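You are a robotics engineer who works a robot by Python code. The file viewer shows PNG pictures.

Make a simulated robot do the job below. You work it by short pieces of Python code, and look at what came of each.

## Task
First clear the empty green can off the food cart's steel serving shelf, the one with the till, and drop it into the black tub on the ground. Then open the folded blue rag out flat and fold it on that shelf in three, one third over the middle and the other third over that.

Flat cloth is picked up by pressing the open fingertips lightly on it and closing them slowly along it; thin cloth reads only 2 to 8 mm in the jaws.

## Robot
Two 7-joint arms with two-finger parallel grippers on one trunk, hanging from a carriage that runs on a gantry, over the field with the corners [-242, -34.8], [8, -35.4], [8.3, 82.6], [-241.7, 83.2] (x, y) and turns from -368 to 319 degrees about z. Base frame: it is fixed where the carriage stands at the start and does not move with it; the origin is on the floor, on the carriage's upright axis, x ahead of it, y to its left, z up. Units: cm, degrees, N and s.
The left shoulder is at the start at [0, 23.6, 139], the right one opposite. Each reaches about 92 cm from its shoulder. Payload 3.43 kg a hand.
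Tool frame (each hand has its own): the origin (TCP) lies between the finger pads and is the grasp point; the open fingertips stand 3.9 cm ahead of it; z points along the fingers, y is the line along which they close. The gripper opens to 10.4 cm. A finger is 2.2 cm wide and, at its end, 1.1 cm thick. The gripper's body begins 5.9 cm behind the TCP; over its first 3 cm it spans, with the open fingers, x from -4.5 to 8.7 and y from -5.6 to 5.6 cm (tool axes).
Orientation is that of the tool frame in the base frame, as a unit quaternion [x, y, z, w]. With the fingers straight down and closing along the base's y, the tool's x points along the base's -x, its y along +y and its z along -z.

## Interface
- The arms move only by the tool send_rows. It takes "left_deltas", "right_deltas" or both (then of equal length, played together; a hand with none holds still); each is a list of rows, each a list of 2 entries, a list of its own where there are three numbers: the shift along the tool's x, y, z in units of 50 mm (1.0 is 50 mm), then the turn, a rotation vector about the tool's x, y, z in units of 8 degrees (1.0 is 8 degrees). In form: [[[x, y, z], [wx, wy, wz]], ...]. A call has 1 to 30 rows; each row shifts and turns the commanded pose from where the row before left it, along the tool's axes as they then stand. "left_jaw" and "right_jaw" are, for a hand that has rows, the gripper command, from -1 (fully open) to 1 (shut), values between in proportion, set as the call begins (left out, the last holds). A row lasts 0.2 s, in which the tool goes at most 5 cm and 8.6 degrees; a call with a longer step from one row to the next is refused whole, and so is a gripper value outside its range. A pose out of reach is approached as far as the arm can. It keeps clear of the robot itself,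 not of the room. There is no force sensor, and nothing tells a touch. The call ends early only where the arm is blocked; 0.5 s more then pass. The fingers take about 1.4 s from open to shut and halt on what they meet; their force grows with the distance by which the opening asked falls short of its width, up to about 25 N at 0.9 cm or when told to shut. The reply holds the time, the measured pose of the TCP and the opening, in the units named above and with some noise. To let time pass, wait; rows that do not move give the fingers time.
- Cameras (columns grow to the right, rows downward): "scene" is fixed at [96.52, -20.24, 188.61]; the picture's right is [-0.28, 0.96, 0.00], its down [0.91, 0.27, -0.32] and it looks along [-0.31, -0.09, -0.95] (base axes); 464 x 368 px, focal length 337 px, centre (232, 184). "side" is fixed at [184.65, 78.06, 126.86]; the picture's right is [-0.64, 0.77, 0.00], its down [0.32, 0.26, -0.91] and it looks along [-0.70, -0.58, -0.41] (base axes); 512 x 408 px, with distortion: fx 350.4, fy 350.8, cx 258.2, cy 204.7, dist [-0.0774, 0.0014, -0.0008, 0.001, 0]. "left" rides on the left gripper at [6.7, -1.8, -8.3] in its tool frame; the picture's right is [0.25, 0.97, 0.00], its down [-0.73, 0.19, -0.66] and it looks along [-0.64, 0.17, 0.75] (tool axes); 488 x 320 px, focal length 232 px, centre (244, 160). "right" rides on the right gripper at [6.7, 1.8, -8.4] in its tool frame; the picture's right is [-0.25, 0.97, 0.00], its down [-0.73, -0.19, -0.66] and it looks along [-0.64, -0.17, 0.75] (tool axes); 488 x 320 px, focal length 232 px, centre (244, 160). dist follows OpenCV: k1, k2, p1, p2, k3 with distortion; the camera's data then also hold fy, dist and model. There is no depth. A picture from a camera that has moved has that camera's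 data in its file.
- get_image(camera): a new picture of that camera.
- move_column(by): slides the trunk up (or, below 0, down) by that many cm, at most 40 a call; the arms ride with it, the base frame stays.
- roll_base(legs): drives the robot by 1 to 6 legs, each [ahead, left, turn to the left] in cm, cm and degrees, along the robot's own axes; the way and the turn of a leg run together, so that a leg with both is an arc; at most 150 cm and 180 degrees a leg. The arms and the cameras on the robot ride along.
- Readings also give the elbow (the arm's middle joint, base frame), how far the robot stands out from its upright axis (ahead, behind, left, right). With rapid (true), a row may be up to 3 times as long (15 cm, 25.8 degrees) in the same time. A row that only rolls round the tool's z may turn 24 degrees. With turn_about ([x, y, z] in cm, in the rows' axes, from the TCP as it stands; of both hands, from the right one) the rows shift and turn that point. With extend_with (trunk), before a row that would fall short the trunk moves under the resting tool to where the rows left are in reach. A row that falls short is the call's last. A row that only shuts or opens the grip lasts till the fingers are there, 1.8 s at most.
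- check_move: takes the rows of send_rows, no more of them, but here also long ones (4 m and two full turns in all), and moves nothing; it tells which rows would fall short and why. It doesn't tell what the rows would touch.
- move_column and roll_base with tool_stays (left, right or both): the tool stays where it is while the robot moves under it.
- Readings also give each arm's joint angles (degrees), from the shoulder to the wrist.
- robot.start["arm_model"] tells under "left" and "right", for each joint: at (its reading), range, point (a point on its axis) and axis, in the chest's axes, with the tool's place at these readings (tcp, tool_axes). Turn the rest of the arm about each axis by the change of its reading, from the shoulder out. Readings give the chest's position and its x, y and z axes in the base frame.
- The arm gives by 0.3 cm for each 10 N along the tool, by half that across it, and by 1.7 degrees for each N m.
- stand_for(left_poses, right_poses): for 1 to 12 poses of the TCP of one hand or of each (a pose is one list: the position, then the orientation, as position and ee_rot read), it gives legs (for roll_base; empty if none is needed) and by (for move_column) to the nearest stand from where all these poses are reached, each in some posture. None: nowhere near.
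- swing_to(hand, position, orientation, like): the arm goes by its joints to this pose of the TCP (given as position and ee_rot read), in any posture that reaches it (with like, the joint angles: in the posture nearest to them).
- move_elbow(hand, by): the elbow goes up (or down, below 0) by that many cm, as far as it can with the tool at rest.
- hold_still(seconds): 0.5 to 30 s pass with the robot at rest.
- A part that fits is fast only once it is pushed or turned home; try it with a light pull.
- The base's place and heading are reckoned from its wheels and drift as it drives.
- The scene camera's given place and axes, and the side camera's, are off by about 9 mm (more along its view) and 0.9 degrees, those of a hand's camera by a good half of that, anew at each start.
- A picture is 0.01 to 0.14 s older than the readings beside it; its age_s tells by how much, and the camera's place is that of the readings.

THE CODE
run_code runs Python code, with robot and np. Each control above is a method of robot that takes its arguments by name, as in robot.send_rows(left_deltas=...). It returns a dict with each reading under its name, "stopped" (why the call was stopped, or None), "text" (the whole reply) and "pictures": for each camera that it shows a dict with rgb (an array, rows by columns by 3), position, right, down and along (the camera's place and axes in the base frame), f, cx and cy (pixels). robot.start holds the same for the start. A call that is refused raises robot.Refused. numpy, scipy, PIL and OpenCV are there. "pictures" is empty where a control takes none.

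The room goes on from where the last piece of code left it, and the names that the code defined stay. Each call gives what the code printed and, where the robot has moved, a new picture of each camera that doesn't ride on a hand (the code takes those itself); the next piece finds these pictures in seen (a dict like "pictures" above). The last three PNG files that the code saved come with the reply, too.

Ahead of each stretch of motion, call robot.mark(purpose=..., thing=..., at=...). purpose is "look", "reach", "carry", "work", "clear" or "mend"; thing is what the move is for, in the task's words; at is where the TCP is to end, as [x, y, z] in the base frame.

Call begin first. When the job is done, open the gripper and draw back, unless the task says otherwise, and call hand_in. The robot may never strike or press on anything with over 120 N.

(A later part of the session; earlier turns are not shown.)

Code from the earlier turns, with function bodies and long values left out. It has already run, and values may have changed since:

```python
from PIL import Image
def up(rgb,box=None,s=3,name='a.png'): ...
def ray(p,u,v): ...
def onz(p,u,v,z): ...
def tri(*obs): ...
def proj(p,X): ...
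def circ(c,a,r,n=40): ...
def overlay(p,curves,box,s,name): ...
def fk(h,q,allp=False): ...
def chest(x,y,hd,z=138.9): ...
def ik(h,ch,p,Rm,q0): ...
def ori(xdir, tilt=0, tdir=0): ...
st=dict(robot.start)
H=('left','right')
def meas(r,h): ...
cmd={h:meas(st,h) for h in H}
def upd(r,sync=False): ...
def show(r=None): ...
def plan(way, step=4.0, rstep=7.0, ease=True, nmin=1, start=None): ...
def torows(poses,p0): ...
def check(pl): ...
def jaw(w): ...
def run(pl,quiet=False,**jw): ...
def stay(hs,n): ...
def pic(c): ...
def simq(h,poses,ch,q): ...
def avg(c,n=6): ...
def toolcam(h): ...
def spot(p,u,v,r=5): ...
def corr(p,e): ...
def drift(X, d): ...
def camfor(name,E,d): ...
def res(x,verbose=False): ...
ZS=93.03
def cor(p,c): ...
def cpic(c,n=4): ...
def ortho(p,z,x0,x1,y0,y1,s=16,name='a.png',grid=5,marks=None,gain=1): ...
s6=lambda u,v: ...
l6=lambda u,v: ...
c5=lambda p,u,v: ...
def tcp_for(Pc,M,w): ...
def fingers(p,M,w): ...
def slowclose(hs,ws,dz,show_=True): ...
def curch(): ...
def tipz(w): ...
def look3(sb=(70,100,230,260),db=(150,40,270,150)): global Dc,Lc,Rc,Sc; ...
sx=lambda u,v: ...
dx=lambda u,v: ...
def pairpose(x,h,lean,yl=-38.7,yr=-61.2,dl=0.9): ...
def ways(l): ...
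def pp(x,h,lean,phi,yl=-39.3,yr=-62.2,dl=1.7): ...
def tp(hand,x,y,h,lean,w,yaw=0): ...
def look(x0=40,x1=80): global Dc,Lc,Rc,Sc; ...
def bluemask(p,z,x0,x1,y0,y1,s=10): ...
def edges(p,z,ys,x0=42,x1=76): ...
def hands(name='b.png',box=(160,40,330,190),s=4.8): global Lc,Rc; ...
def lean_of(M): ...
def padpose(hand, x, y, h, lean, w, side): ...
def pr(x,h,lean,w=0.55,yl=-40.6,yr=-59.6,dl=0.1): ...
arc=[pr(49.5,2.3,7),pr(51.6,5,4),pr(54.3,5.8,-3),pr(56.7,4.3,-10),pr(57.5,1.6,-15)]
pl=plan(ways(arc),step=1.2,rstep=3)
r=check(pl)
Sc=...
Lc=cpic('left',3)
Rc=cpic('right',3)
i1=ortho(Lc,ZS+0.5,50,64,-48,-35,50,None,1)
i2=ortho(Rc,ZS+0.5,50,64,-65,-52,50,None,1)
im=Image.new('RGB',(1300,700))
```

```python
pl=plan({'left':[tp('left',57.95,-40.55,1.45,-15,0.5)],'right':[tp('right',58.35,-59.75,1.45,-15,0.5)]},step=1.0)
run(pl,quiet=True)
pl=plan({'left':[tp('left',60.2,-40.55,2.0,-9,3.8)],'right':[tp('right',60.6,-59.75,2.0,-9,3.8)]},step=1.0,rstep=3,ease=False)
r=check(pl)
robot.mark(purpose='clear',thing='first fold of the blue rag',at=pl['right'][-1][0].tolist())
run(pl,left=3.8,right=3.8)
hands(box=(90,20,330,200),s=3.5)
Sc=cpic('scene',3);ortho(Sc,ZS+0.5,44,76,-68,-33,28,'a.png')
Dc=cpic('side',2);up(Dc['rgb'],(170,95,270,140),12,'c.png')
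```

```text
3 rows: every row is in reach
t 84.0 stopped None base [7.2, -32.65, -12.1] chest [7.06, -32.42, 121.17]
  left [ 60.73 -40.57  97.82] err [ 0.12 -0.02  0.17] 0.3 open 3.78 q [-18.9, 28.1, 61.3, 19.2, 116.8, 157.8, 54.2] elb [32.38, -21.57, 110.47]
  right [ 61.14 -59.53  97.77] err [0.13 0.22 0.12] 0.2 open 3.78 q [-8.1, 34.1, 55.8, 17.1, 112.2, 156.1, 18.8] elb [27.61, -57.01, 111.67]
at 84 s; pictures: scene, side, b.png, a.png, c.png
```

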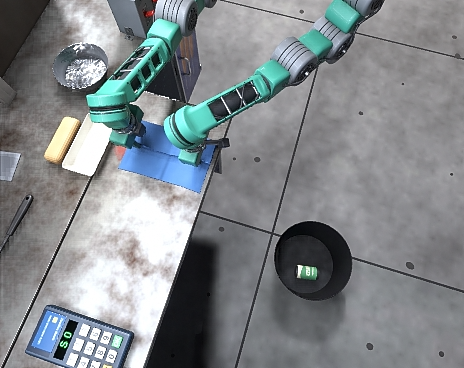

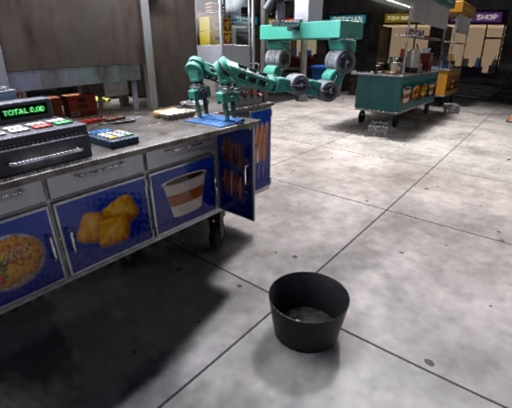

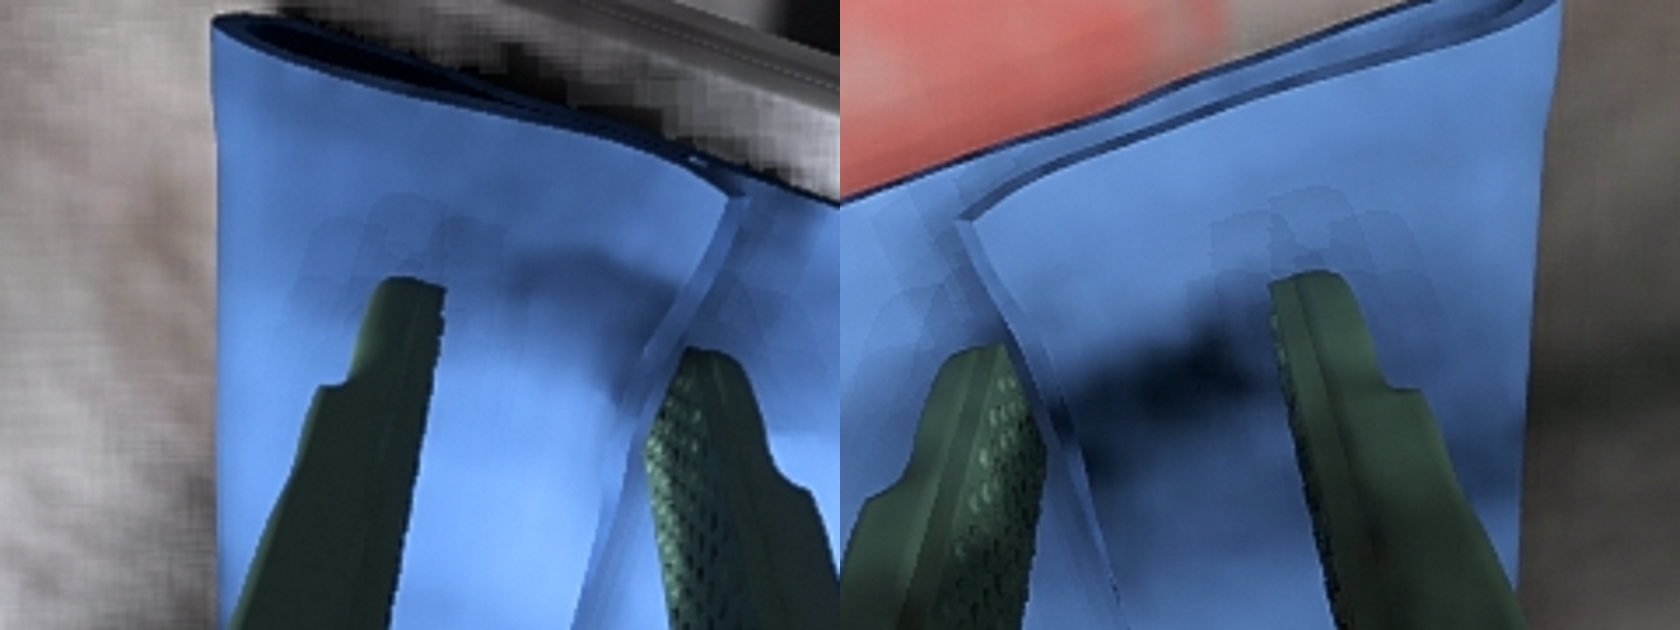

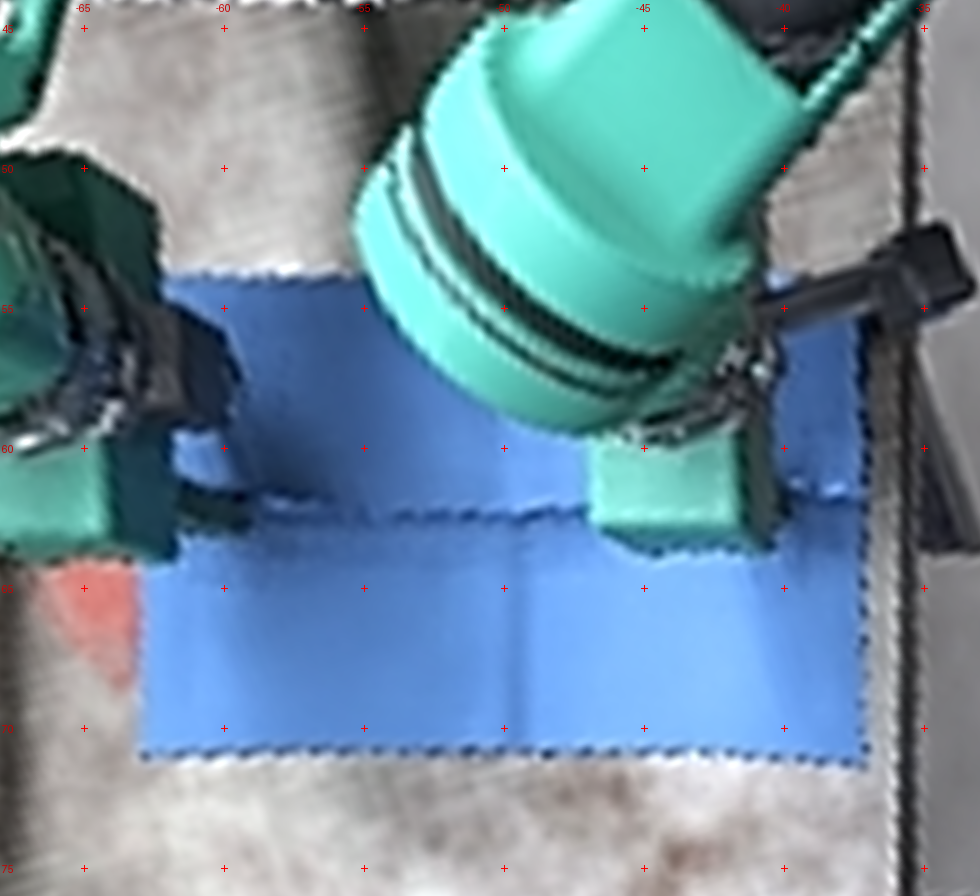

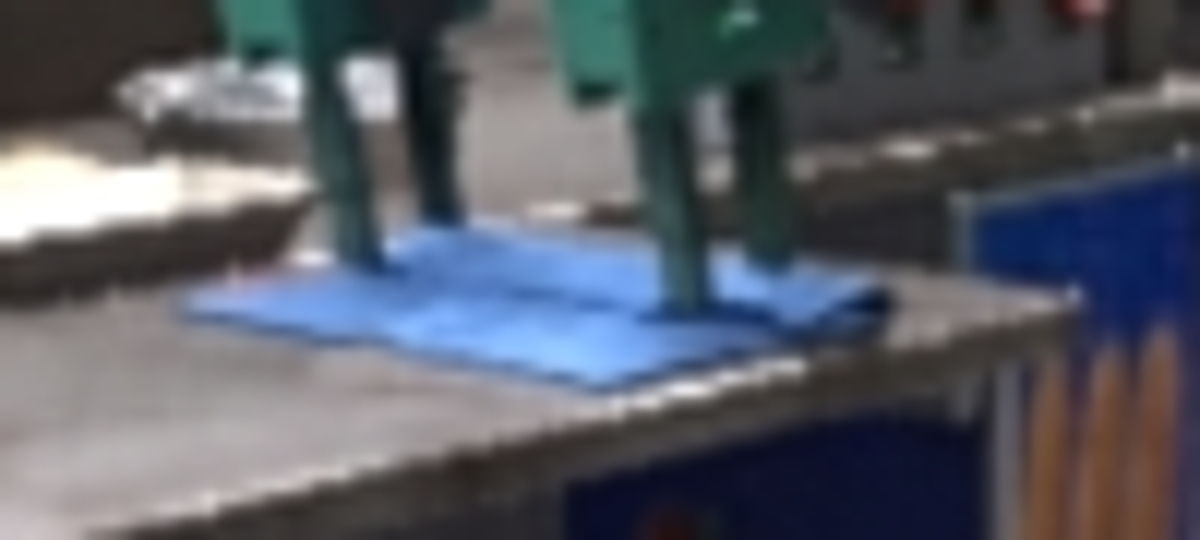

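```python
pl=plan({'left':[tp('left',64.5,-40.6,3.2,-6,3.8),tp('left',69.6,-40.6,2.2,-3,3.8)],'right':[tp('right',64.5,-59.75,3.2,-6,3.8),tp('right',69.4,-59.8,2.2,-3,3.8)]},step=1.8,rstep=3)
r=check(pl)
check(plan({'left':[tp('left',69.6,-40.6,2.2,-3,3.8),tp('left',69.6,-40.6,0,-3,3.8),tp('left',68,-40.6,0.2,-7,0.6)],'right':[tp('right',69.4,-59.8,2.2,-3,3.8),tp('right',69.4,-59.8,0,-3,3.8),tp('right',67.8,-59.8,0.2,-7,0.6)]},step=1.5))
if 'every row is in reach' in r['text']:
    robot.mark(purpose='reach',thing='far edge of the blue rag',at=tp('right',69.4,-59.8,0,-3,3.8)[0].tolist())
    run(pl)
    Lc=cpic('left',3);Rc=cpic('right',3);Sc=cpic('scene',3)
    i1=ortho(Lc,ZS+0.4,51,74,-48,-35,42,None,1);i2=ortho(Rc,ZS+0.4,51,74,-65,-52,42,None,1)
    im=Image.new('RGB',(i1.width*2,i1.height));im.paste(i2,(0,0));im.paste(i1,(i1.width,0));im.save('b.png')
    ortho(Sc,ZS+0.5,44,76,-68,-33,28,'a.png')
    edges(Lc,ZS+0.3,[-42,-40.6,-39,-38],x0=48);edges(Rc,ZS+0.3,[-62,-61,-59.6,-58],x0=48)
```

```text
7 rows: every row is in reach
11 rows: every row is in reach
t 85.9 stopped None base [7.2, -32.65, -12.1] chest [7.04, -32.47, 121.04]
  left [ 69.78 -40.66  98.11] err [ 0.04 -0.06  0.23] 0.3 open 3.78 q [-16.0, 54.2, 30.1, 20.3, 129.7, 137.2, 66.3] elb [38.07, -23.15, 113.61]
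  right [ 69.57 -59.66  98.09] err [0.03 0.14 0.21] 0.2 open 3.78 q [-8.3, 63.8, 16.1, 22.8, 130.3, 134.0, 36.7] elb [33.2, -57.66, 114.84]
-42 54.4 71.0 | -40.6 55.0 71.0 | -39 55.6 71.2 | -38 57.1 71.3 | 
-62 57.3 71.1 | -61 56.9 71.1 | -59.6 56.4 71.0 | -58 55.8 70.6 |
at 86 s; pictures: scene, side, b.png, a.png
```

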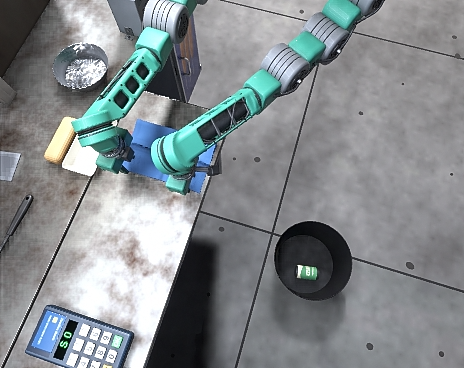

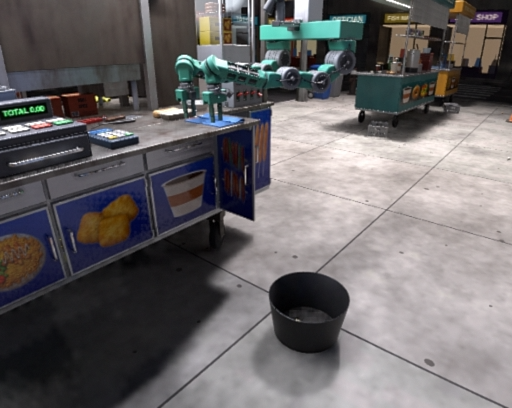

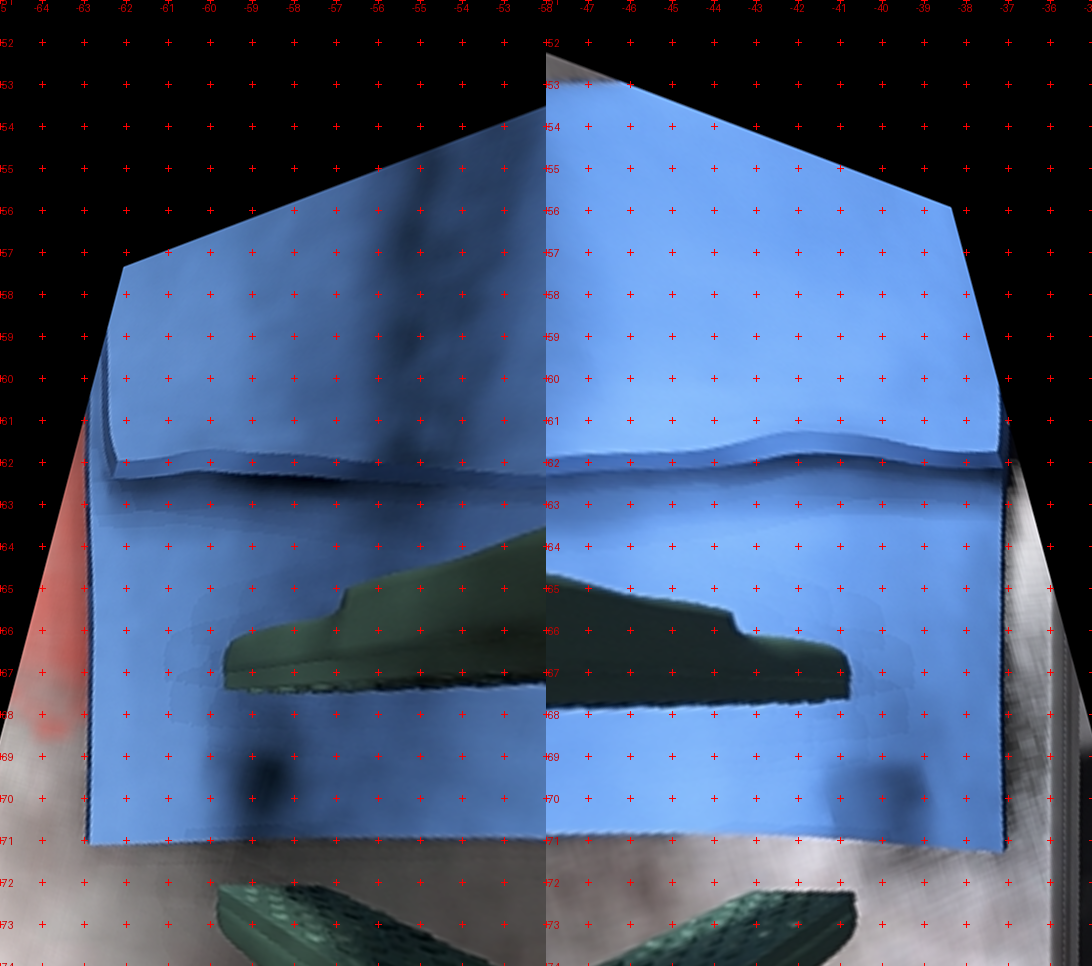

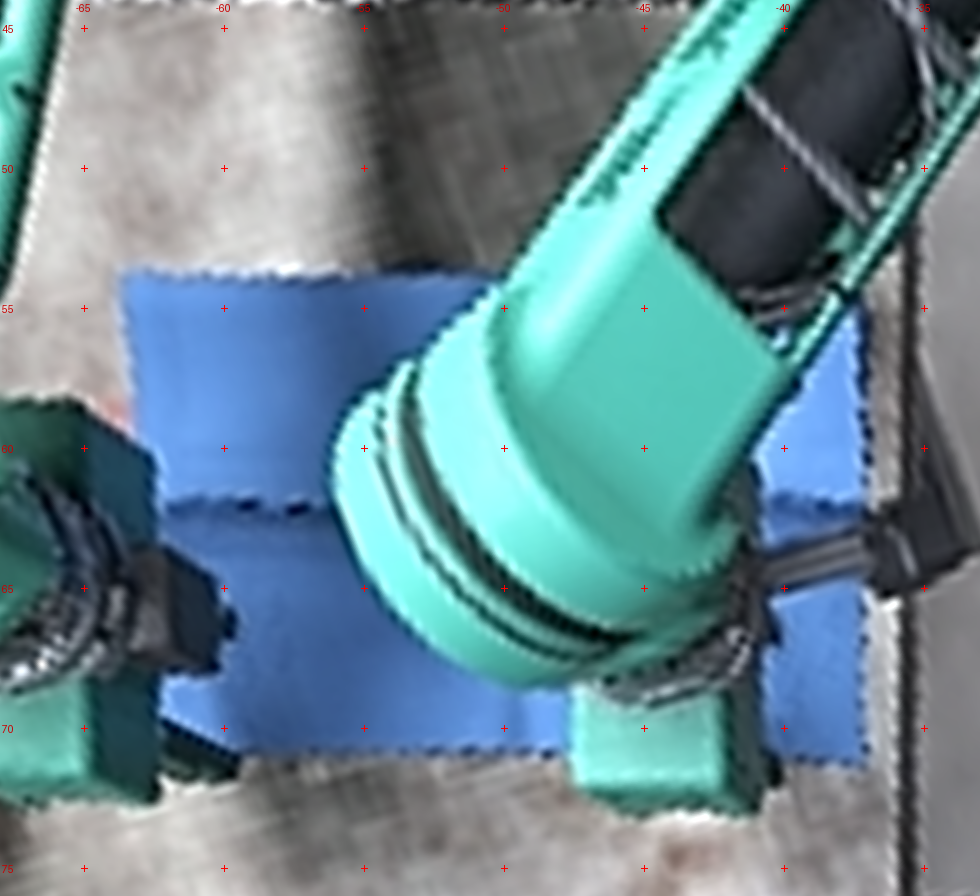

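```python
upd(st,True)
run(plan({'left':[tp('left',69.65,-40.6,0.05,-3,3.8)],'right':[tp('right',69.55,-59.7,0.05,-3,3.8)]},step=1.0))
for h in H:
    p,M=meas(st,h);print(h,lean_of(M),[f[:4,2]-ZS for f in fingers(p,M,3.78)])
ok=all(meas(st,h)[0][2]-cmd[h][0][2]>0.08 for h in H);print(ok)
if ok:
    robot.mark(purpose='work',thing='pinch the far edge of the blue rag',at=[68.2,-59.7,95.3])
    for w,ln in((2.8,-4),(1.8,-6)):
        pl={'left':[padpose('left',67.75,-40.6,0.2,ln,w,-1)],'right':[padpose('right',67.65,-59.7,0.2,ln,w,-1)]}
        r=run(pl,quiet=True,left=w,right=w)
        print(w,[(r[h+'_opening'],meas(r,h)[0]-cmd[h][0]) for h in H],r['time_s'])
hands()
```

```text
t 87.0 stopped None base [7.2, -32.65, -12.1] chest [7.07, -32.47, 121.06]
  left [ 69.97 -40.62  95.86] err [ 0.18 -0.02  0.13] 0.3 open 3.72 q [-16.1, 51.7, 29.1, 22.8, 131.2, 134.7, 68.0] elb [37.91, -23.07, 112.16]
  right [ 69.73 -59.79  95.97] err [ 0.04 -0.09  0.24] 0.2 open 3.78 q [-8.3, 63.7, 13.3, 23.8, 132.5, 130.7, 38.9] elb [33.06, -57.46, 113.99]
left (np.float64(-2.7546243198249982), np.float64(0.16607425813107632)) [array([0.1 , 0.09, 0.04, 0.04]), array([0.28, 0.27, 0.33, 0.33])]
right (np.float64(-2.919017656470075), np.float64(0.16023376094285943)) [array([0.39, 0.39, 0.45, 0.44]), array([0.2 , 0.2 , 0.15, 0.14])]
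True
2.8 [(2.82, array([0.1 , 0.01, 0.1 ])), (2.83, array([0.06, 0.01, 0.28]))] 87.8
1.8 [(1.8, array([ 0.14, -0.1 ,  0.09])), (1.81, array([ 0.14, -0.01,  0.04]))] 88.7
at 89 s; pictures: scene, side, b.png
```

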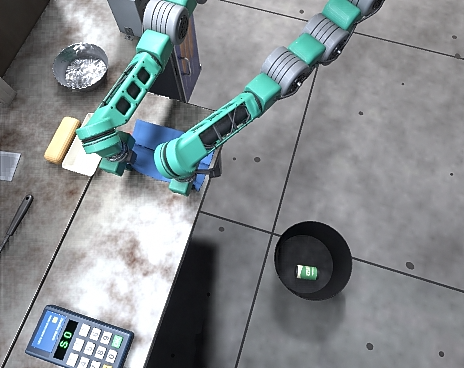

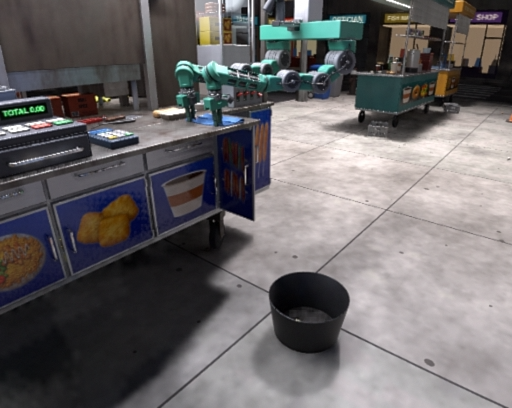

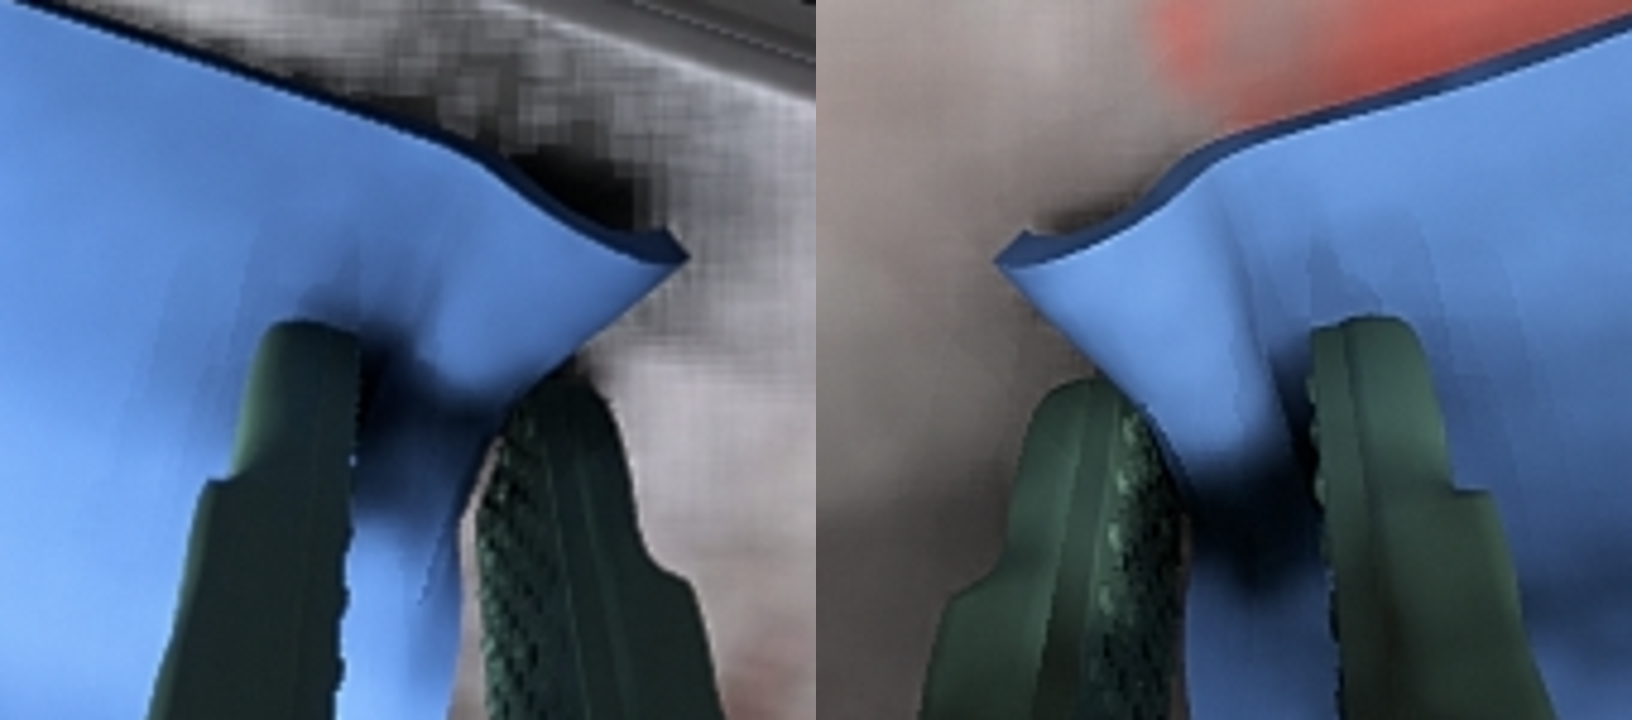

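```python
pl={'left':[padpose('left',67.75,-40.6,0.2,-7,0.6,-1)],'right':[padpose('right',67.65,-59.7,0.2,-7,0.6,-1)]}
r=run(pl,left=0,right=0)
hands('c.png')
arc=[pr(x,h,ln,yr=-59.75) for x,h,ln in[(66.7,2.3,-5),(64.6,5,2),(61.9,5.8,10),(59.3,4.4,18),(58.2,2.0,24)]]
pl=plan(ways(arc),step=1.2,rstep=3)
r=check(pl)
if 'every row is in reach' in r['text'] and min(st['left_opening'],st['right_opening'])>0.2:
    robot.mark(purpose='work',thing='fold the far third of the blue rag over the first',at=pl['right'][-1][0].tolist())
    run(pl)
    hands(box=(130,20,370,200),s=3.5)
    Sc=cpic('scene',3);ortho(Sc,ZS+0.8,44,76,-68,-33,28,'a.png');edges(Sc,ZS+0.8,[-62,-59.6,-56,-53,-50,-47,-44,-40.6,-38],x0=46)
```

```text
t 89.7 stopped None base [7.19, -32.65, -12.1] chest [7.06, -32.49, 121.03]
  left [ 68.39 -40.68  95.45] err [ 0.09 -0.08  0.21] 0.4 open 0.5 q [-16.0, 50.9, 30.7, 20.9, 130.2, 139.0, 65.8] elb [37.77, -22.93, 112.26]
  right [ 68.37 -59.78  95.31] err [ 0.17 -0.08  0.07] 0.3 open 0.65 q [-8.4, 62.9, 15.5, 21.2, 129.0, 135.2, 35.7] elb [33.15, -57.23, 113.98]
15 rows: every row is in reach
t 93.2 stopped None base [7.2, -32.65, -12.1] chest [7.05, -32.33, 120.99]
  left [ 57.48 -40.63  96.61] err [ 0.02 -0.03 -0.3 ] 0.3 open 0.43 q [-28.4, -5.2, 63.4, 63.7, 118.6, 128.4, 78.3] elb [22.61, -18.44, 99.57]
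  right [ 57.57 -59.91  96.82] err [ 0.21 -0.16 -0.09] 0.3 open 0.43 q [-6.5, -2.7, 52.7, 75.9, 136.7, 127.6, 39.9] elb [16.15, -56.86, 97.34]
-62 57.8 62.3 | -59.6 54.2 62.5 | -56 53.8 62.5 | -53 53.7 62.5 | -50 53.7 62.5 | -47 48.7 62.5 | -44 48.3 62.6 | -40.6 58.6 62.6 | -38 54.5 62.7 |
at 93 s; pictures: scene, side, c.png, b.png, a.png
```

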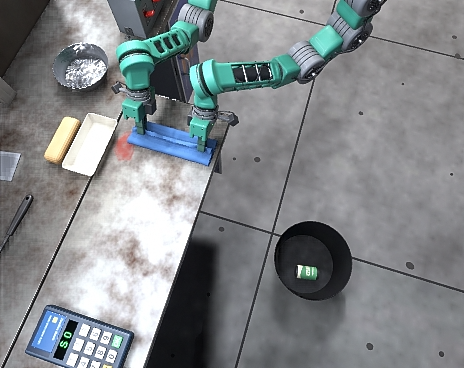

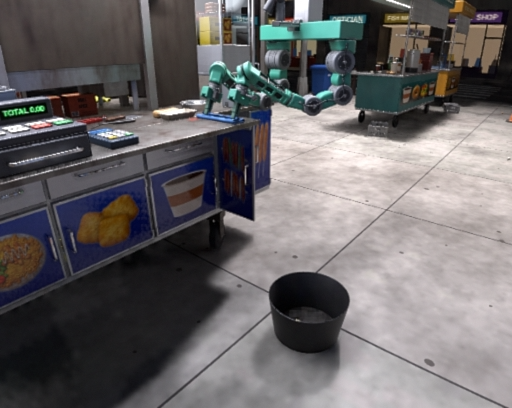

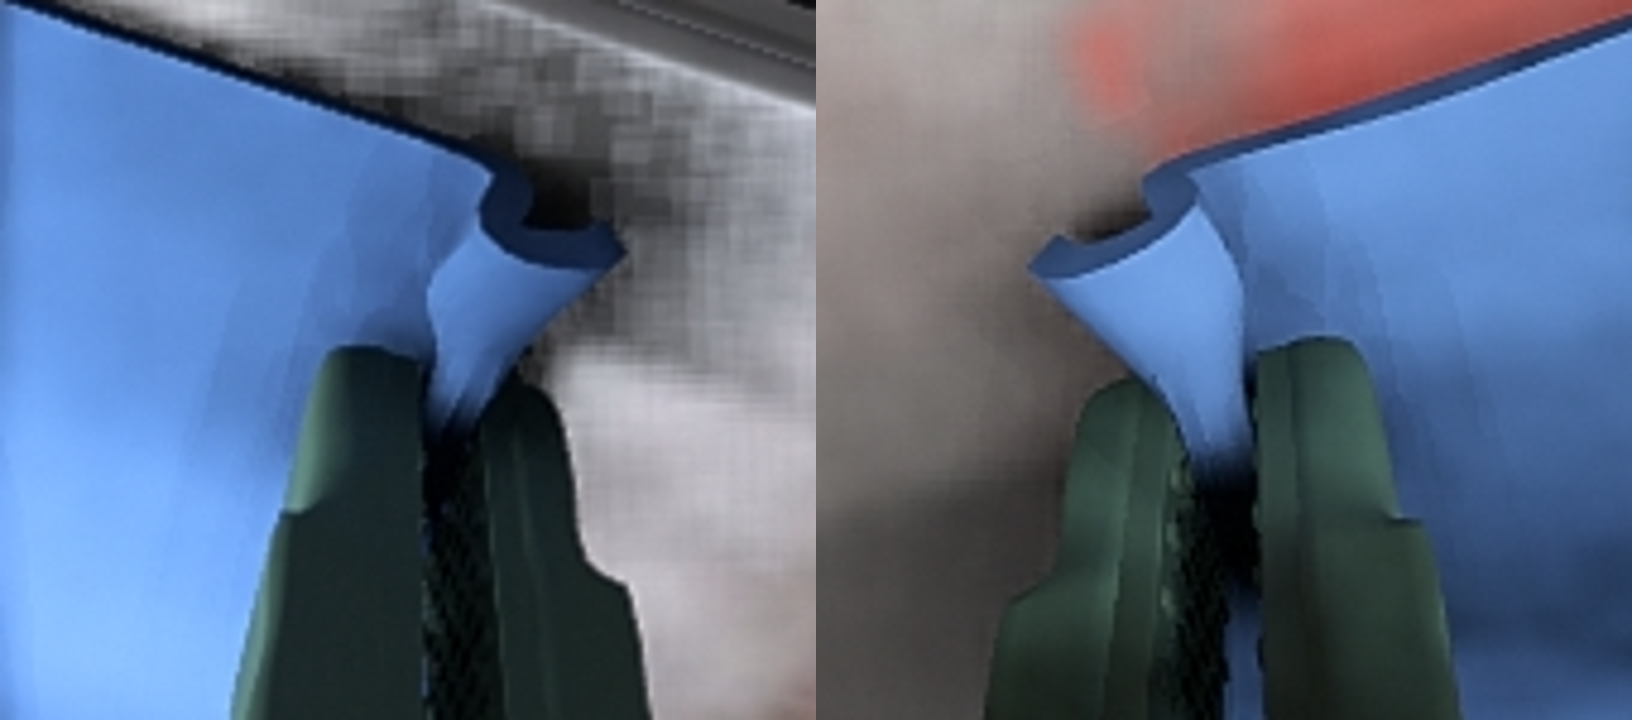

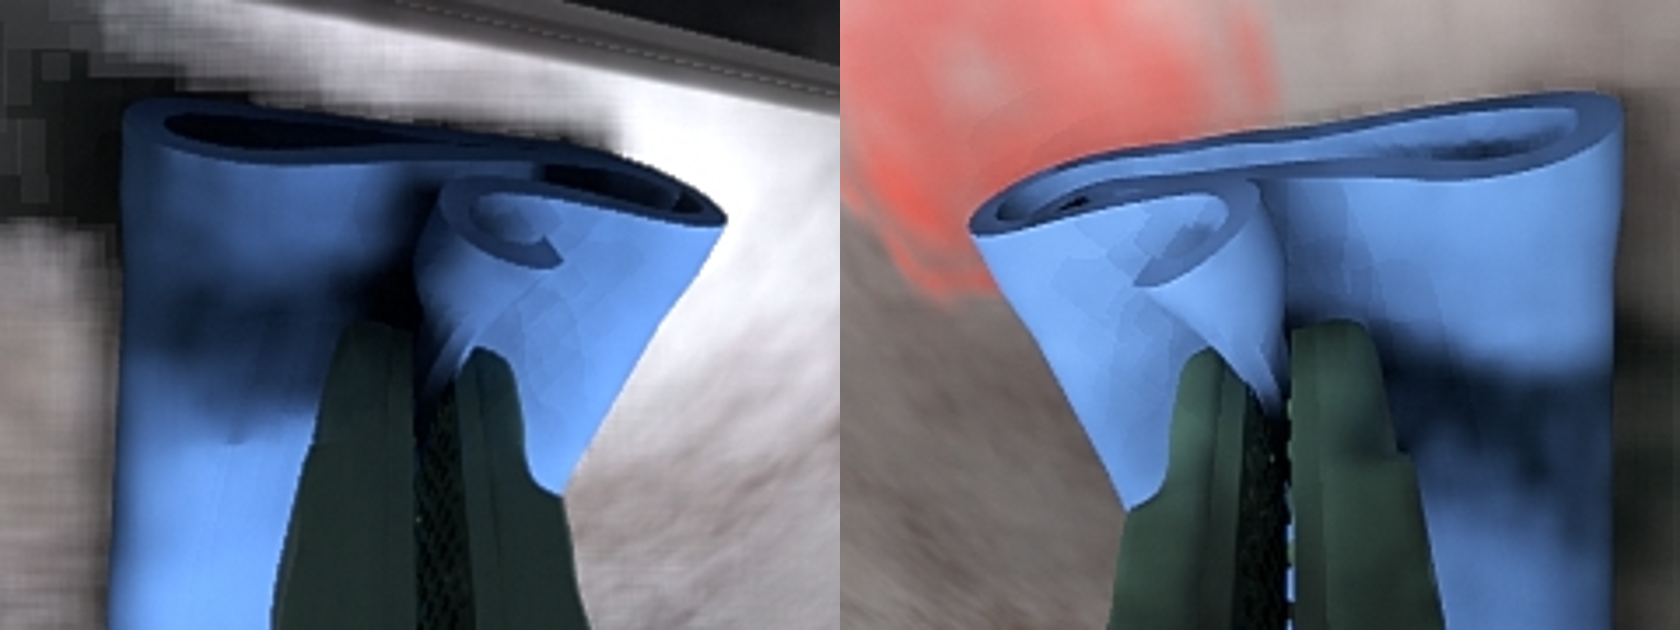

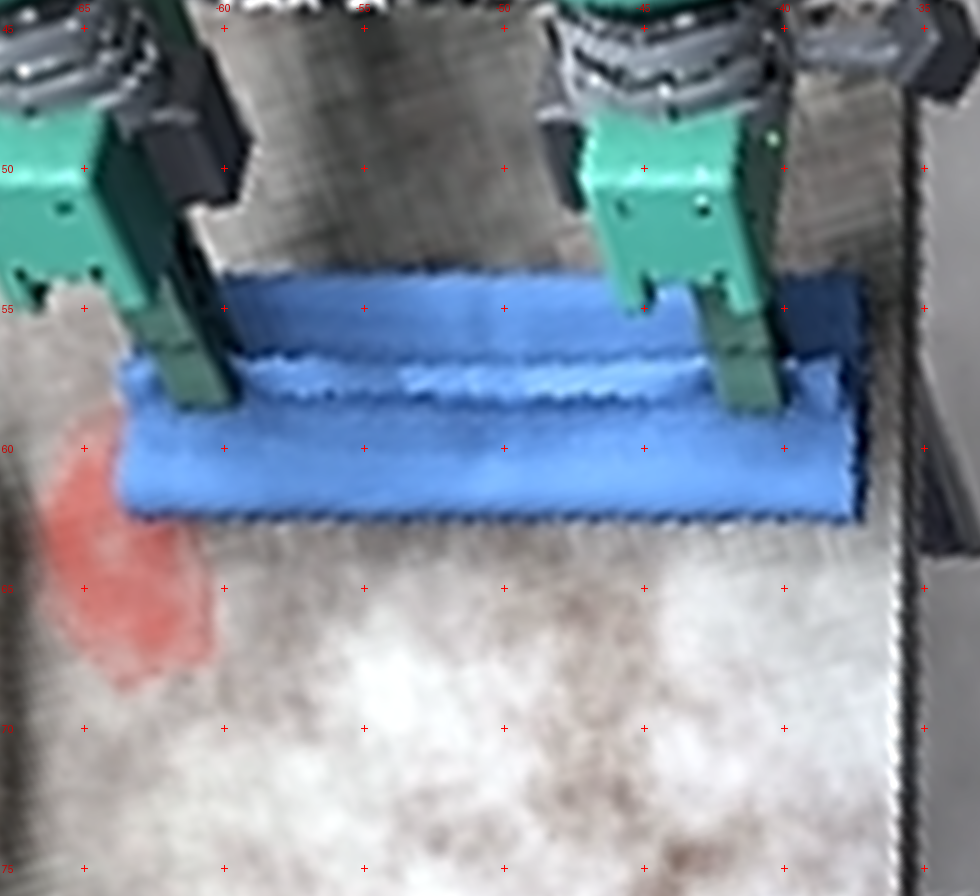

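```python
pl=plan({'left':[tp('left',55.9,-40.6,3.1,15,3.8)],'right':[tp('right',55.8,-59.75,3.0,15,3.8)]},step=1.0,rstep=3.2,ease=False)
r=check(pl)
robot.mark(purpose='clear',thing='second fold of the blue rag',at=pl['right'][-1][0].tolist())
run(pl,left=3.8,right=3.8)
hands(box=(130,20,370,200),s=3.5)
Sc=cpic('scene',3);ortho(Sc,ZS+0.8,44,76,-68,-33,28,'a.png')
```

```text
3 rows: every row is in reach
t 94.3 stopped None base [7.2, -32.65, -12.1] chest [7.03, -32.31, 120.99]
  left [ 55.28 -40.68  98.4 ] err [ 0.07 -0.08 -0.29] 0.4 open 3.76 q [-27.8, -3.6, 70.5, 55.8, 113.0, 143.7, 68.6] elb [23.85, -18.89, 102.0]
  right [ 55.13 -59.69  98.48] err [ 0.02  0.06 -0.11] 0.3 open 3.84 q [-6.7, -2.7, 61.9, 67.3, 123.6, 145.2, 27.3] elb [17.26, -56.73, 99.81]
at 94 s; pictures: scene, side, b.png, a.png
```

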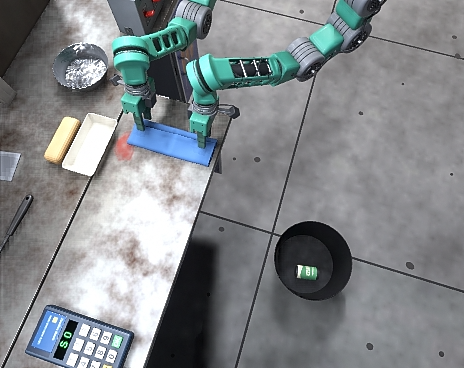

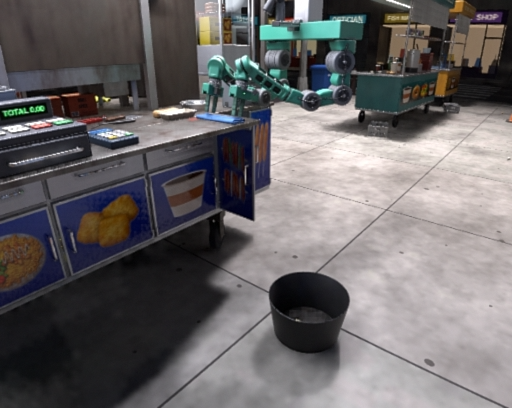

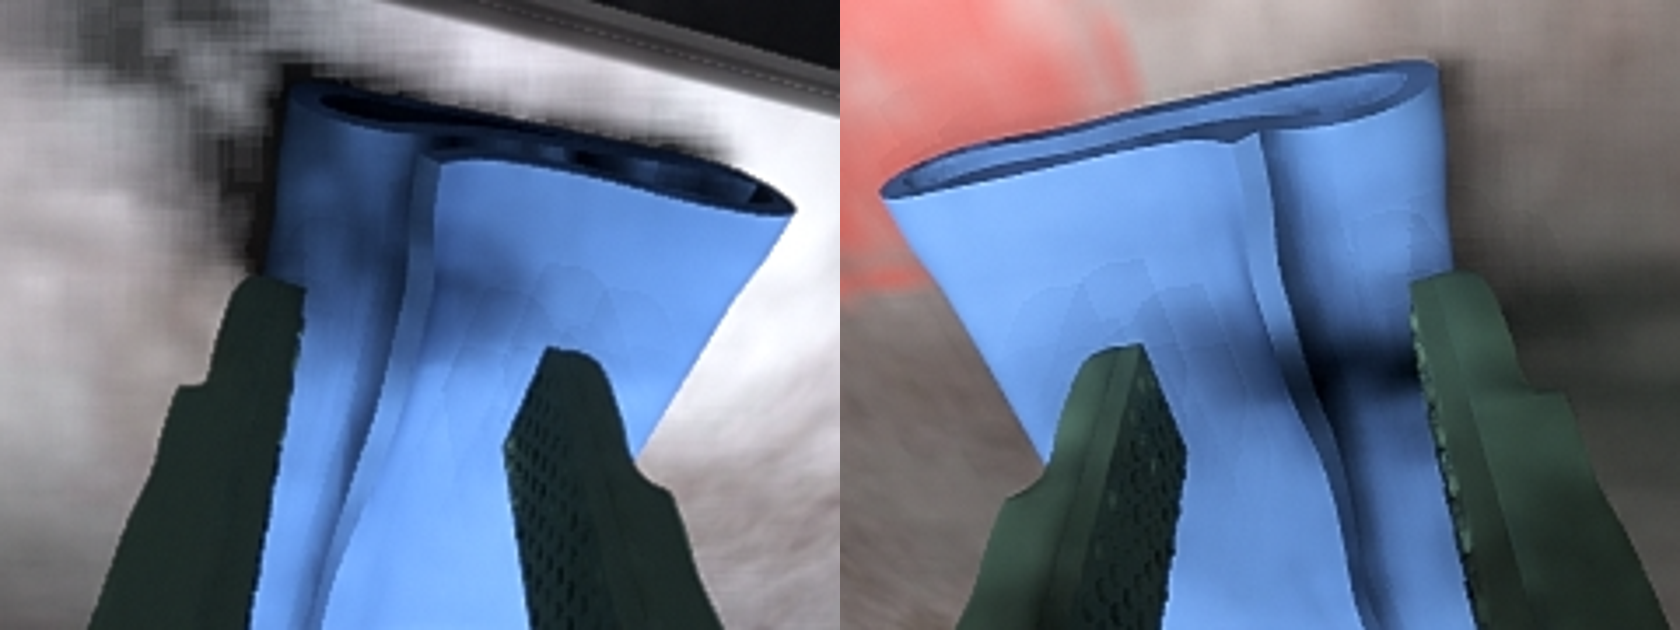

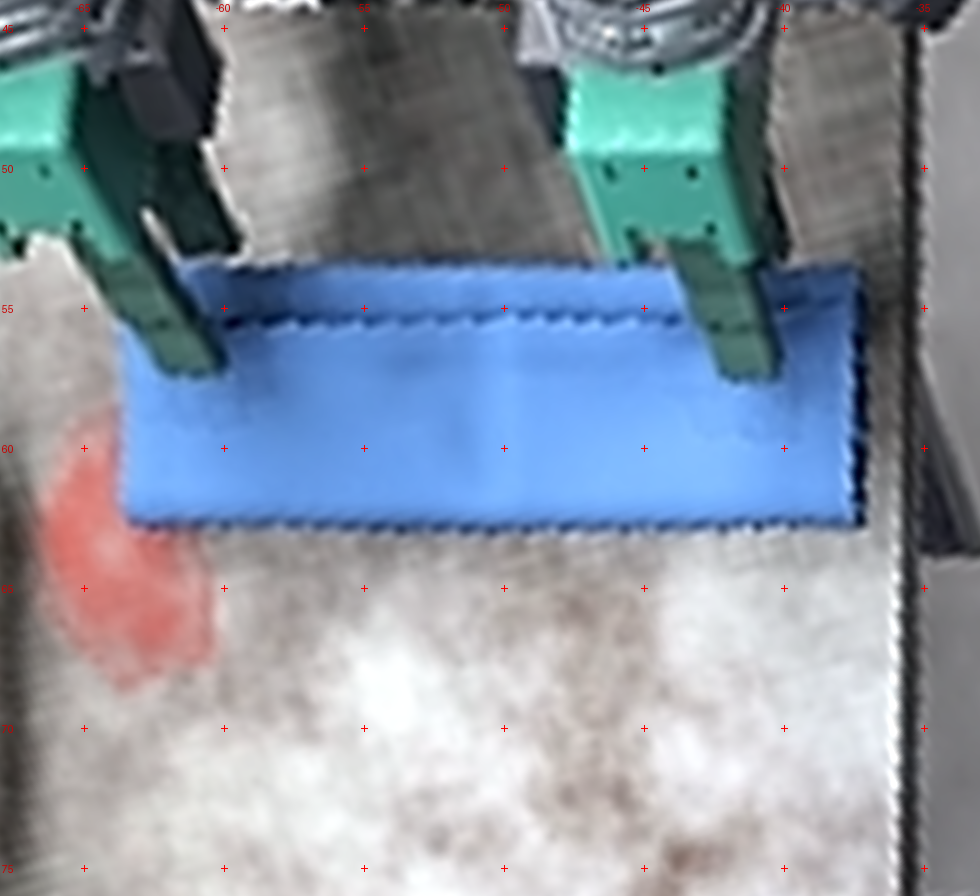

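```python
Lc=cpic('left',4);Rc=cpic('right',4);Sc=cpic('scene',8);Dc=cpic('side',6)
up(Lc['rgb'],(180,30,380,260),5,'b.png');up(Rc['rgb'],(108,30,308,260),5,'c.png')
up(Sc['rgb'],(120,112,224,174),13,'a.png')
print(Lc['position'],Rc['position'])
```

```text
[ 50.96 -33.56 106.36] [ 51.65 -66.5  105.47]
at 94 s; pictures: b.png, c.png, a.png
```

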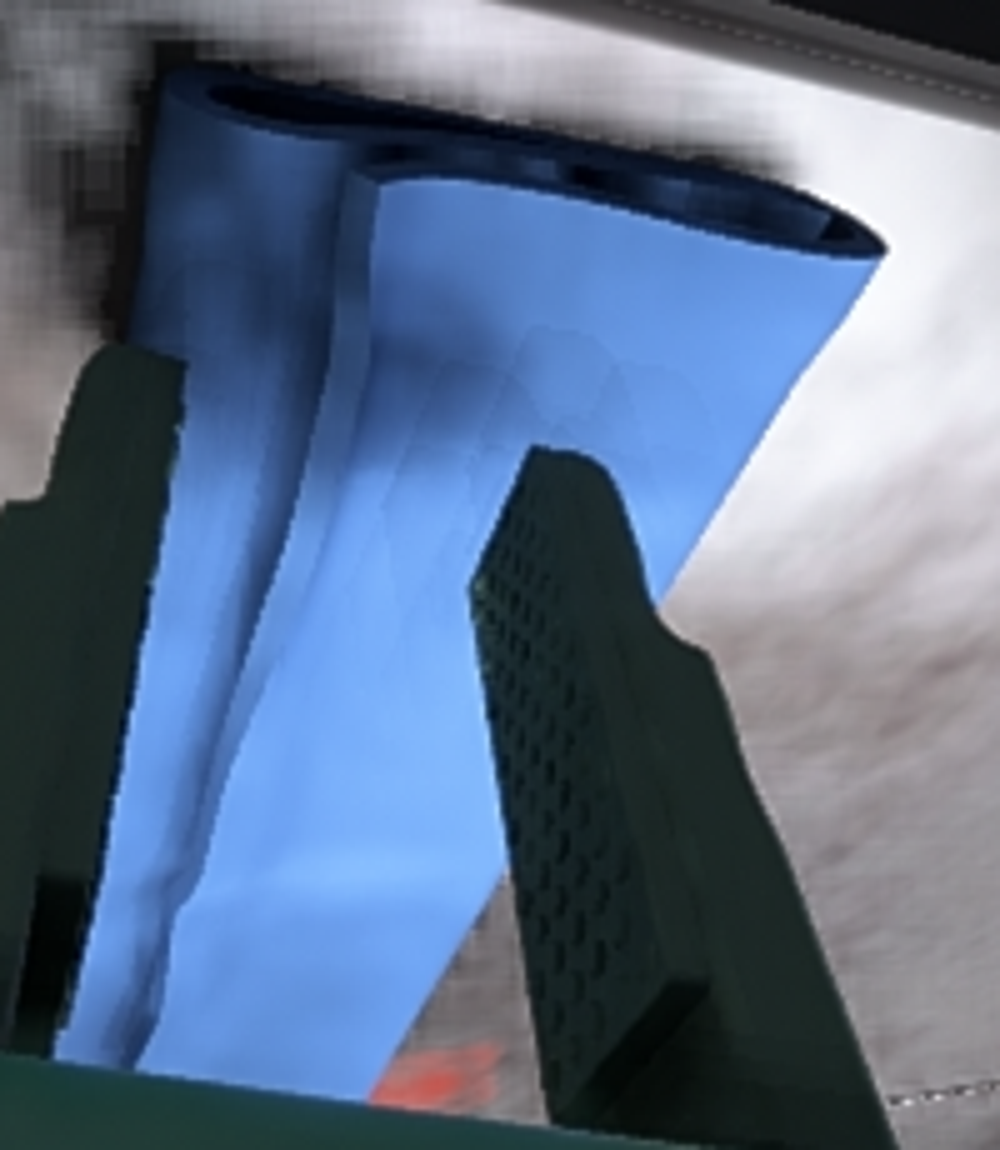

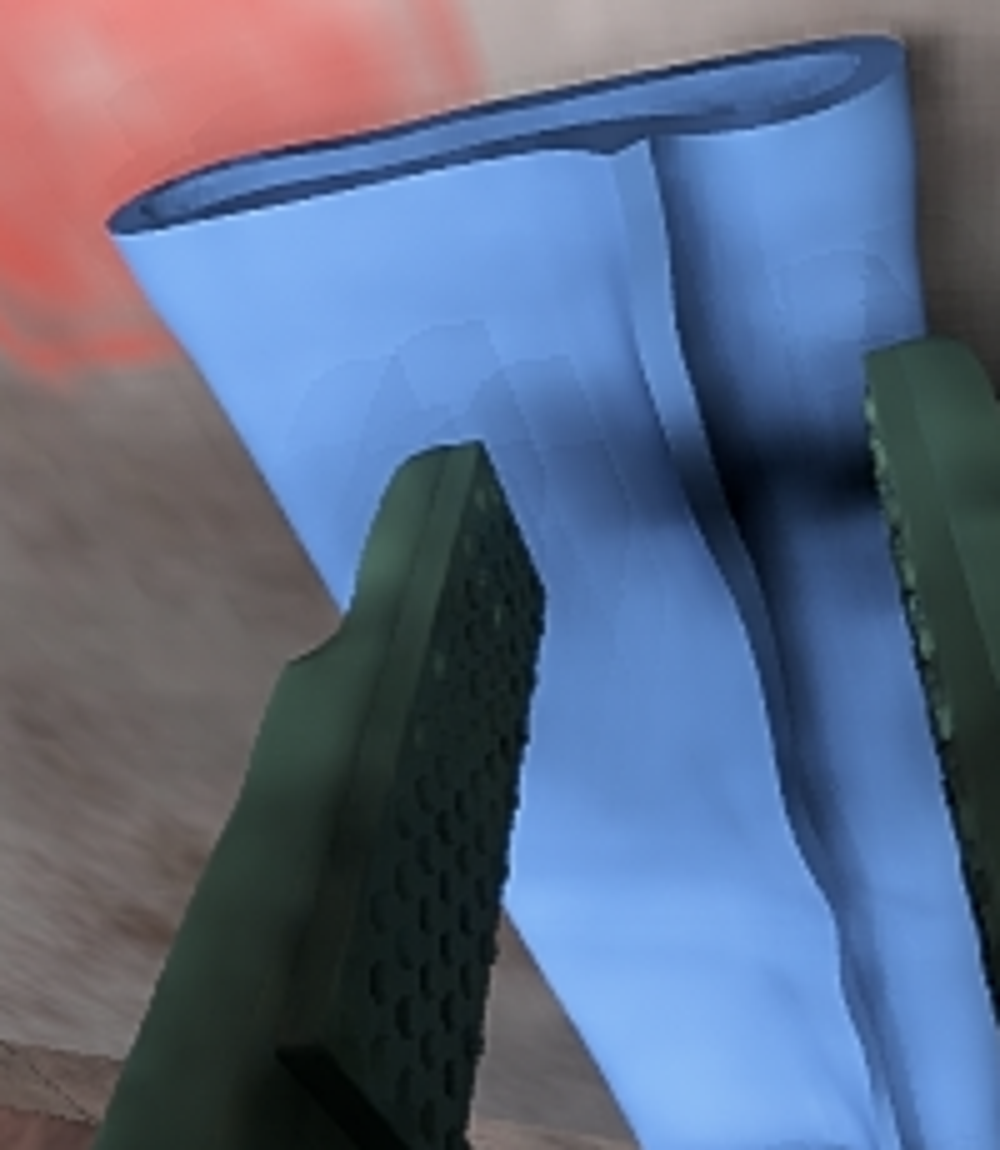

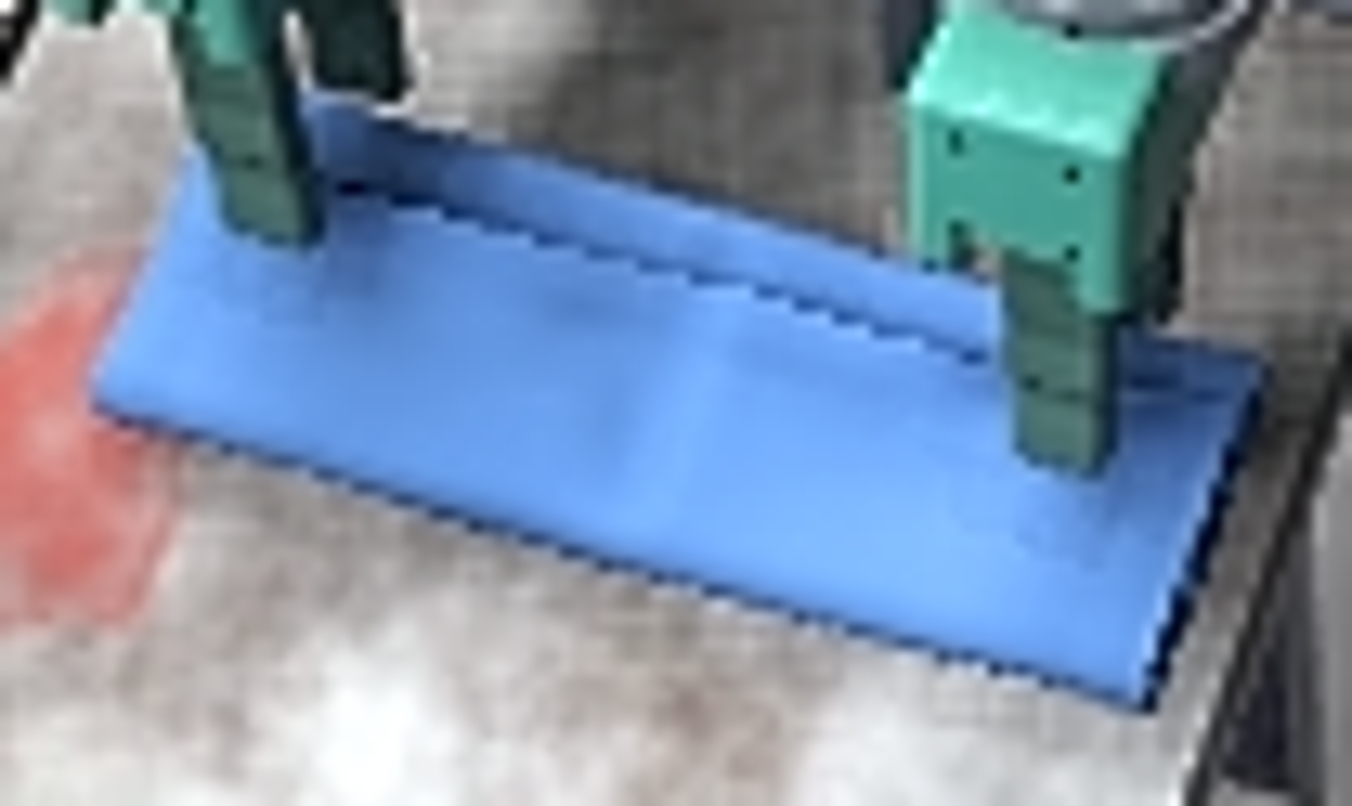

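```python
lc=lambda u,v:(Lc,180+u/5,30+v/5);rc=lambda u,v:(Rc,108+u/5,30+v/5);sc=lambda u,v:(Sc,120+u/13,112+v/13)
print('hem mid',tri(lc(178,910),rc(838,925),sc(735,288)))
print('hem L corner',tri(lc(378,182),sc(1228,400)))
print('fold2 L',tri(lc(888,252),sc(1140,708)))
print('fold1 L',tri(lc(165,78),sc(1266,360)))
print('fold2 R',tri(rc(107,225),sc(90,398)))
def dense(l,n=150):
    l=np.array(l,float);t=np.linspace(0,len(l)-1,n);return np.stack([np.interp(t,np.arange(len(l)),l[:,i]) for i in(0,1)],1)
hs=dense([(230,165),(335,192),(440,215),(560,250),(735,288),(860,330),(985,362),(1130,385),(1230,400)])
for f,l in((lc,[(372,300),(355,430),(325,540),(275,660),(222,790)]),(rc,[(612,160),(630,290),(660,420),(700,530),(750,650),(785,800)])):
    for uv in l: print(uv,min((tri(f(*uv),sc(*w)) for w in hs),key=lambda a:a[1][0]))
f1=dense([(310,92),(430,118),(700,205),(950,275),(1266,355)])
for f,l in((lc,[(150,200),(128,330)]),(rc,[(905,50),(912,180),(925,330)])):
    for uv in l: print('fold1',uv,min((tri(f(*uv),sc(*w)) for w in f1),key=lambda a:a[1][0]))
f2=dense([(90,400),(400,515),(800,620),(1140,712)])
for f,l in((lc,[(800,380),(670,590),(500,880)]),(rc,[(190,365),(335,610),(510,910)])):
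    for uv in l: print('fold2',uv,min((tri(f(*uv),sc(*w)) for w in f2),key=lambda a:a[1][0]))
```

```text
hem mid (array([ 55.97, -50.02,  94.88]), [0.32, 0.32, 0.4])
hem L corner (array([ 55.52, -37.46,  95.48]), [0.11, 0.11])
fold2 L (array([ 62.99, -37.36,  94.49]), [0.04, 0.04])
fold1 L (array([ 53.59, -37.27,  93.98]), [0.04, 0.04])
fold2 R (array([ 62.74, -63.18,  94.56]), [0.02, 0.02])
(372, 300) (array([ 55.73, -38.46,  95.75]), [0.01, 0.01])
(355, 430) (array([ 55.97, -40.01,  95.82]), [0.03, 0.03])
(325, 540) (array([ 56.12, -41.68,  95.68]), [0.03, 0.03])
(275, 660) (array([ 56.16, -44.06,  95.32]), [0.02, 0.02])
(222, 790) (array([ 56.09, -47.09,  95.11]), [0.03, 0.03])
(612, 160) (array([ 56.23, -62.67,  94.36]), [0.29, 0.29])
(630, 290) (array([ 56.33, -61.83,  95.07]), [0.01, 0.01])
(660, 420) (array([ 56.36, -60.37,  95.19]), [0.0, 0.0])
(700, 530) (array([ 56.29, -58.84,  95.15]), [0.0, 0.0])
(750, 650) (array([ 56.13, -56.79,  95.03]), [0.02, 0.02])
(785, 800) (array([ 56.2 , -53.98,  95.14]), [0.0, 0.0])
fold1 (150, 200) (array([ 53.6 , -38.36,  94.27]), [0.02, 0.02])
fold1 (128, 330) (array([ 53.62, -40.  ,  94.15]), [0.04, 0.04])
fold1 (905, 50) (array([ 53.3 , -62.5 ,  92.57]), [0.58, 0.58])
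fold1 (912, 180) (array([ 53.48, -61.81,  93.58]), [0.21, 0.21])
fold1 (925, 330) (array([ 53.58, -60.65,  94.29]), [0.0, 0.0])
fold2 (800, 380) (array([ 63.05, -39.44,  94.26]), [0.03, 0.03])
fold2 (670, 590) (array([ 63.07, -43.42,  94.16]), [0.03, 0.03])
fold2 (500, 880) (array([ 63.2 , -51.33,  94.12]), [0.0, 0.0])
fold2 (190, 365) (array([ 62.9 , -61.2 ,  94.34]), [0.03, 0.03])
fold2 (335, 610) (array([ 63.15, -56.77,  94.05]), [0.0, 0.0])
fold2 (510, 910) (array([ 63.11, -48.81,  94.02]), [0.01, 0.01])
at 94 s; pictures: none, as the robot has not moved
```

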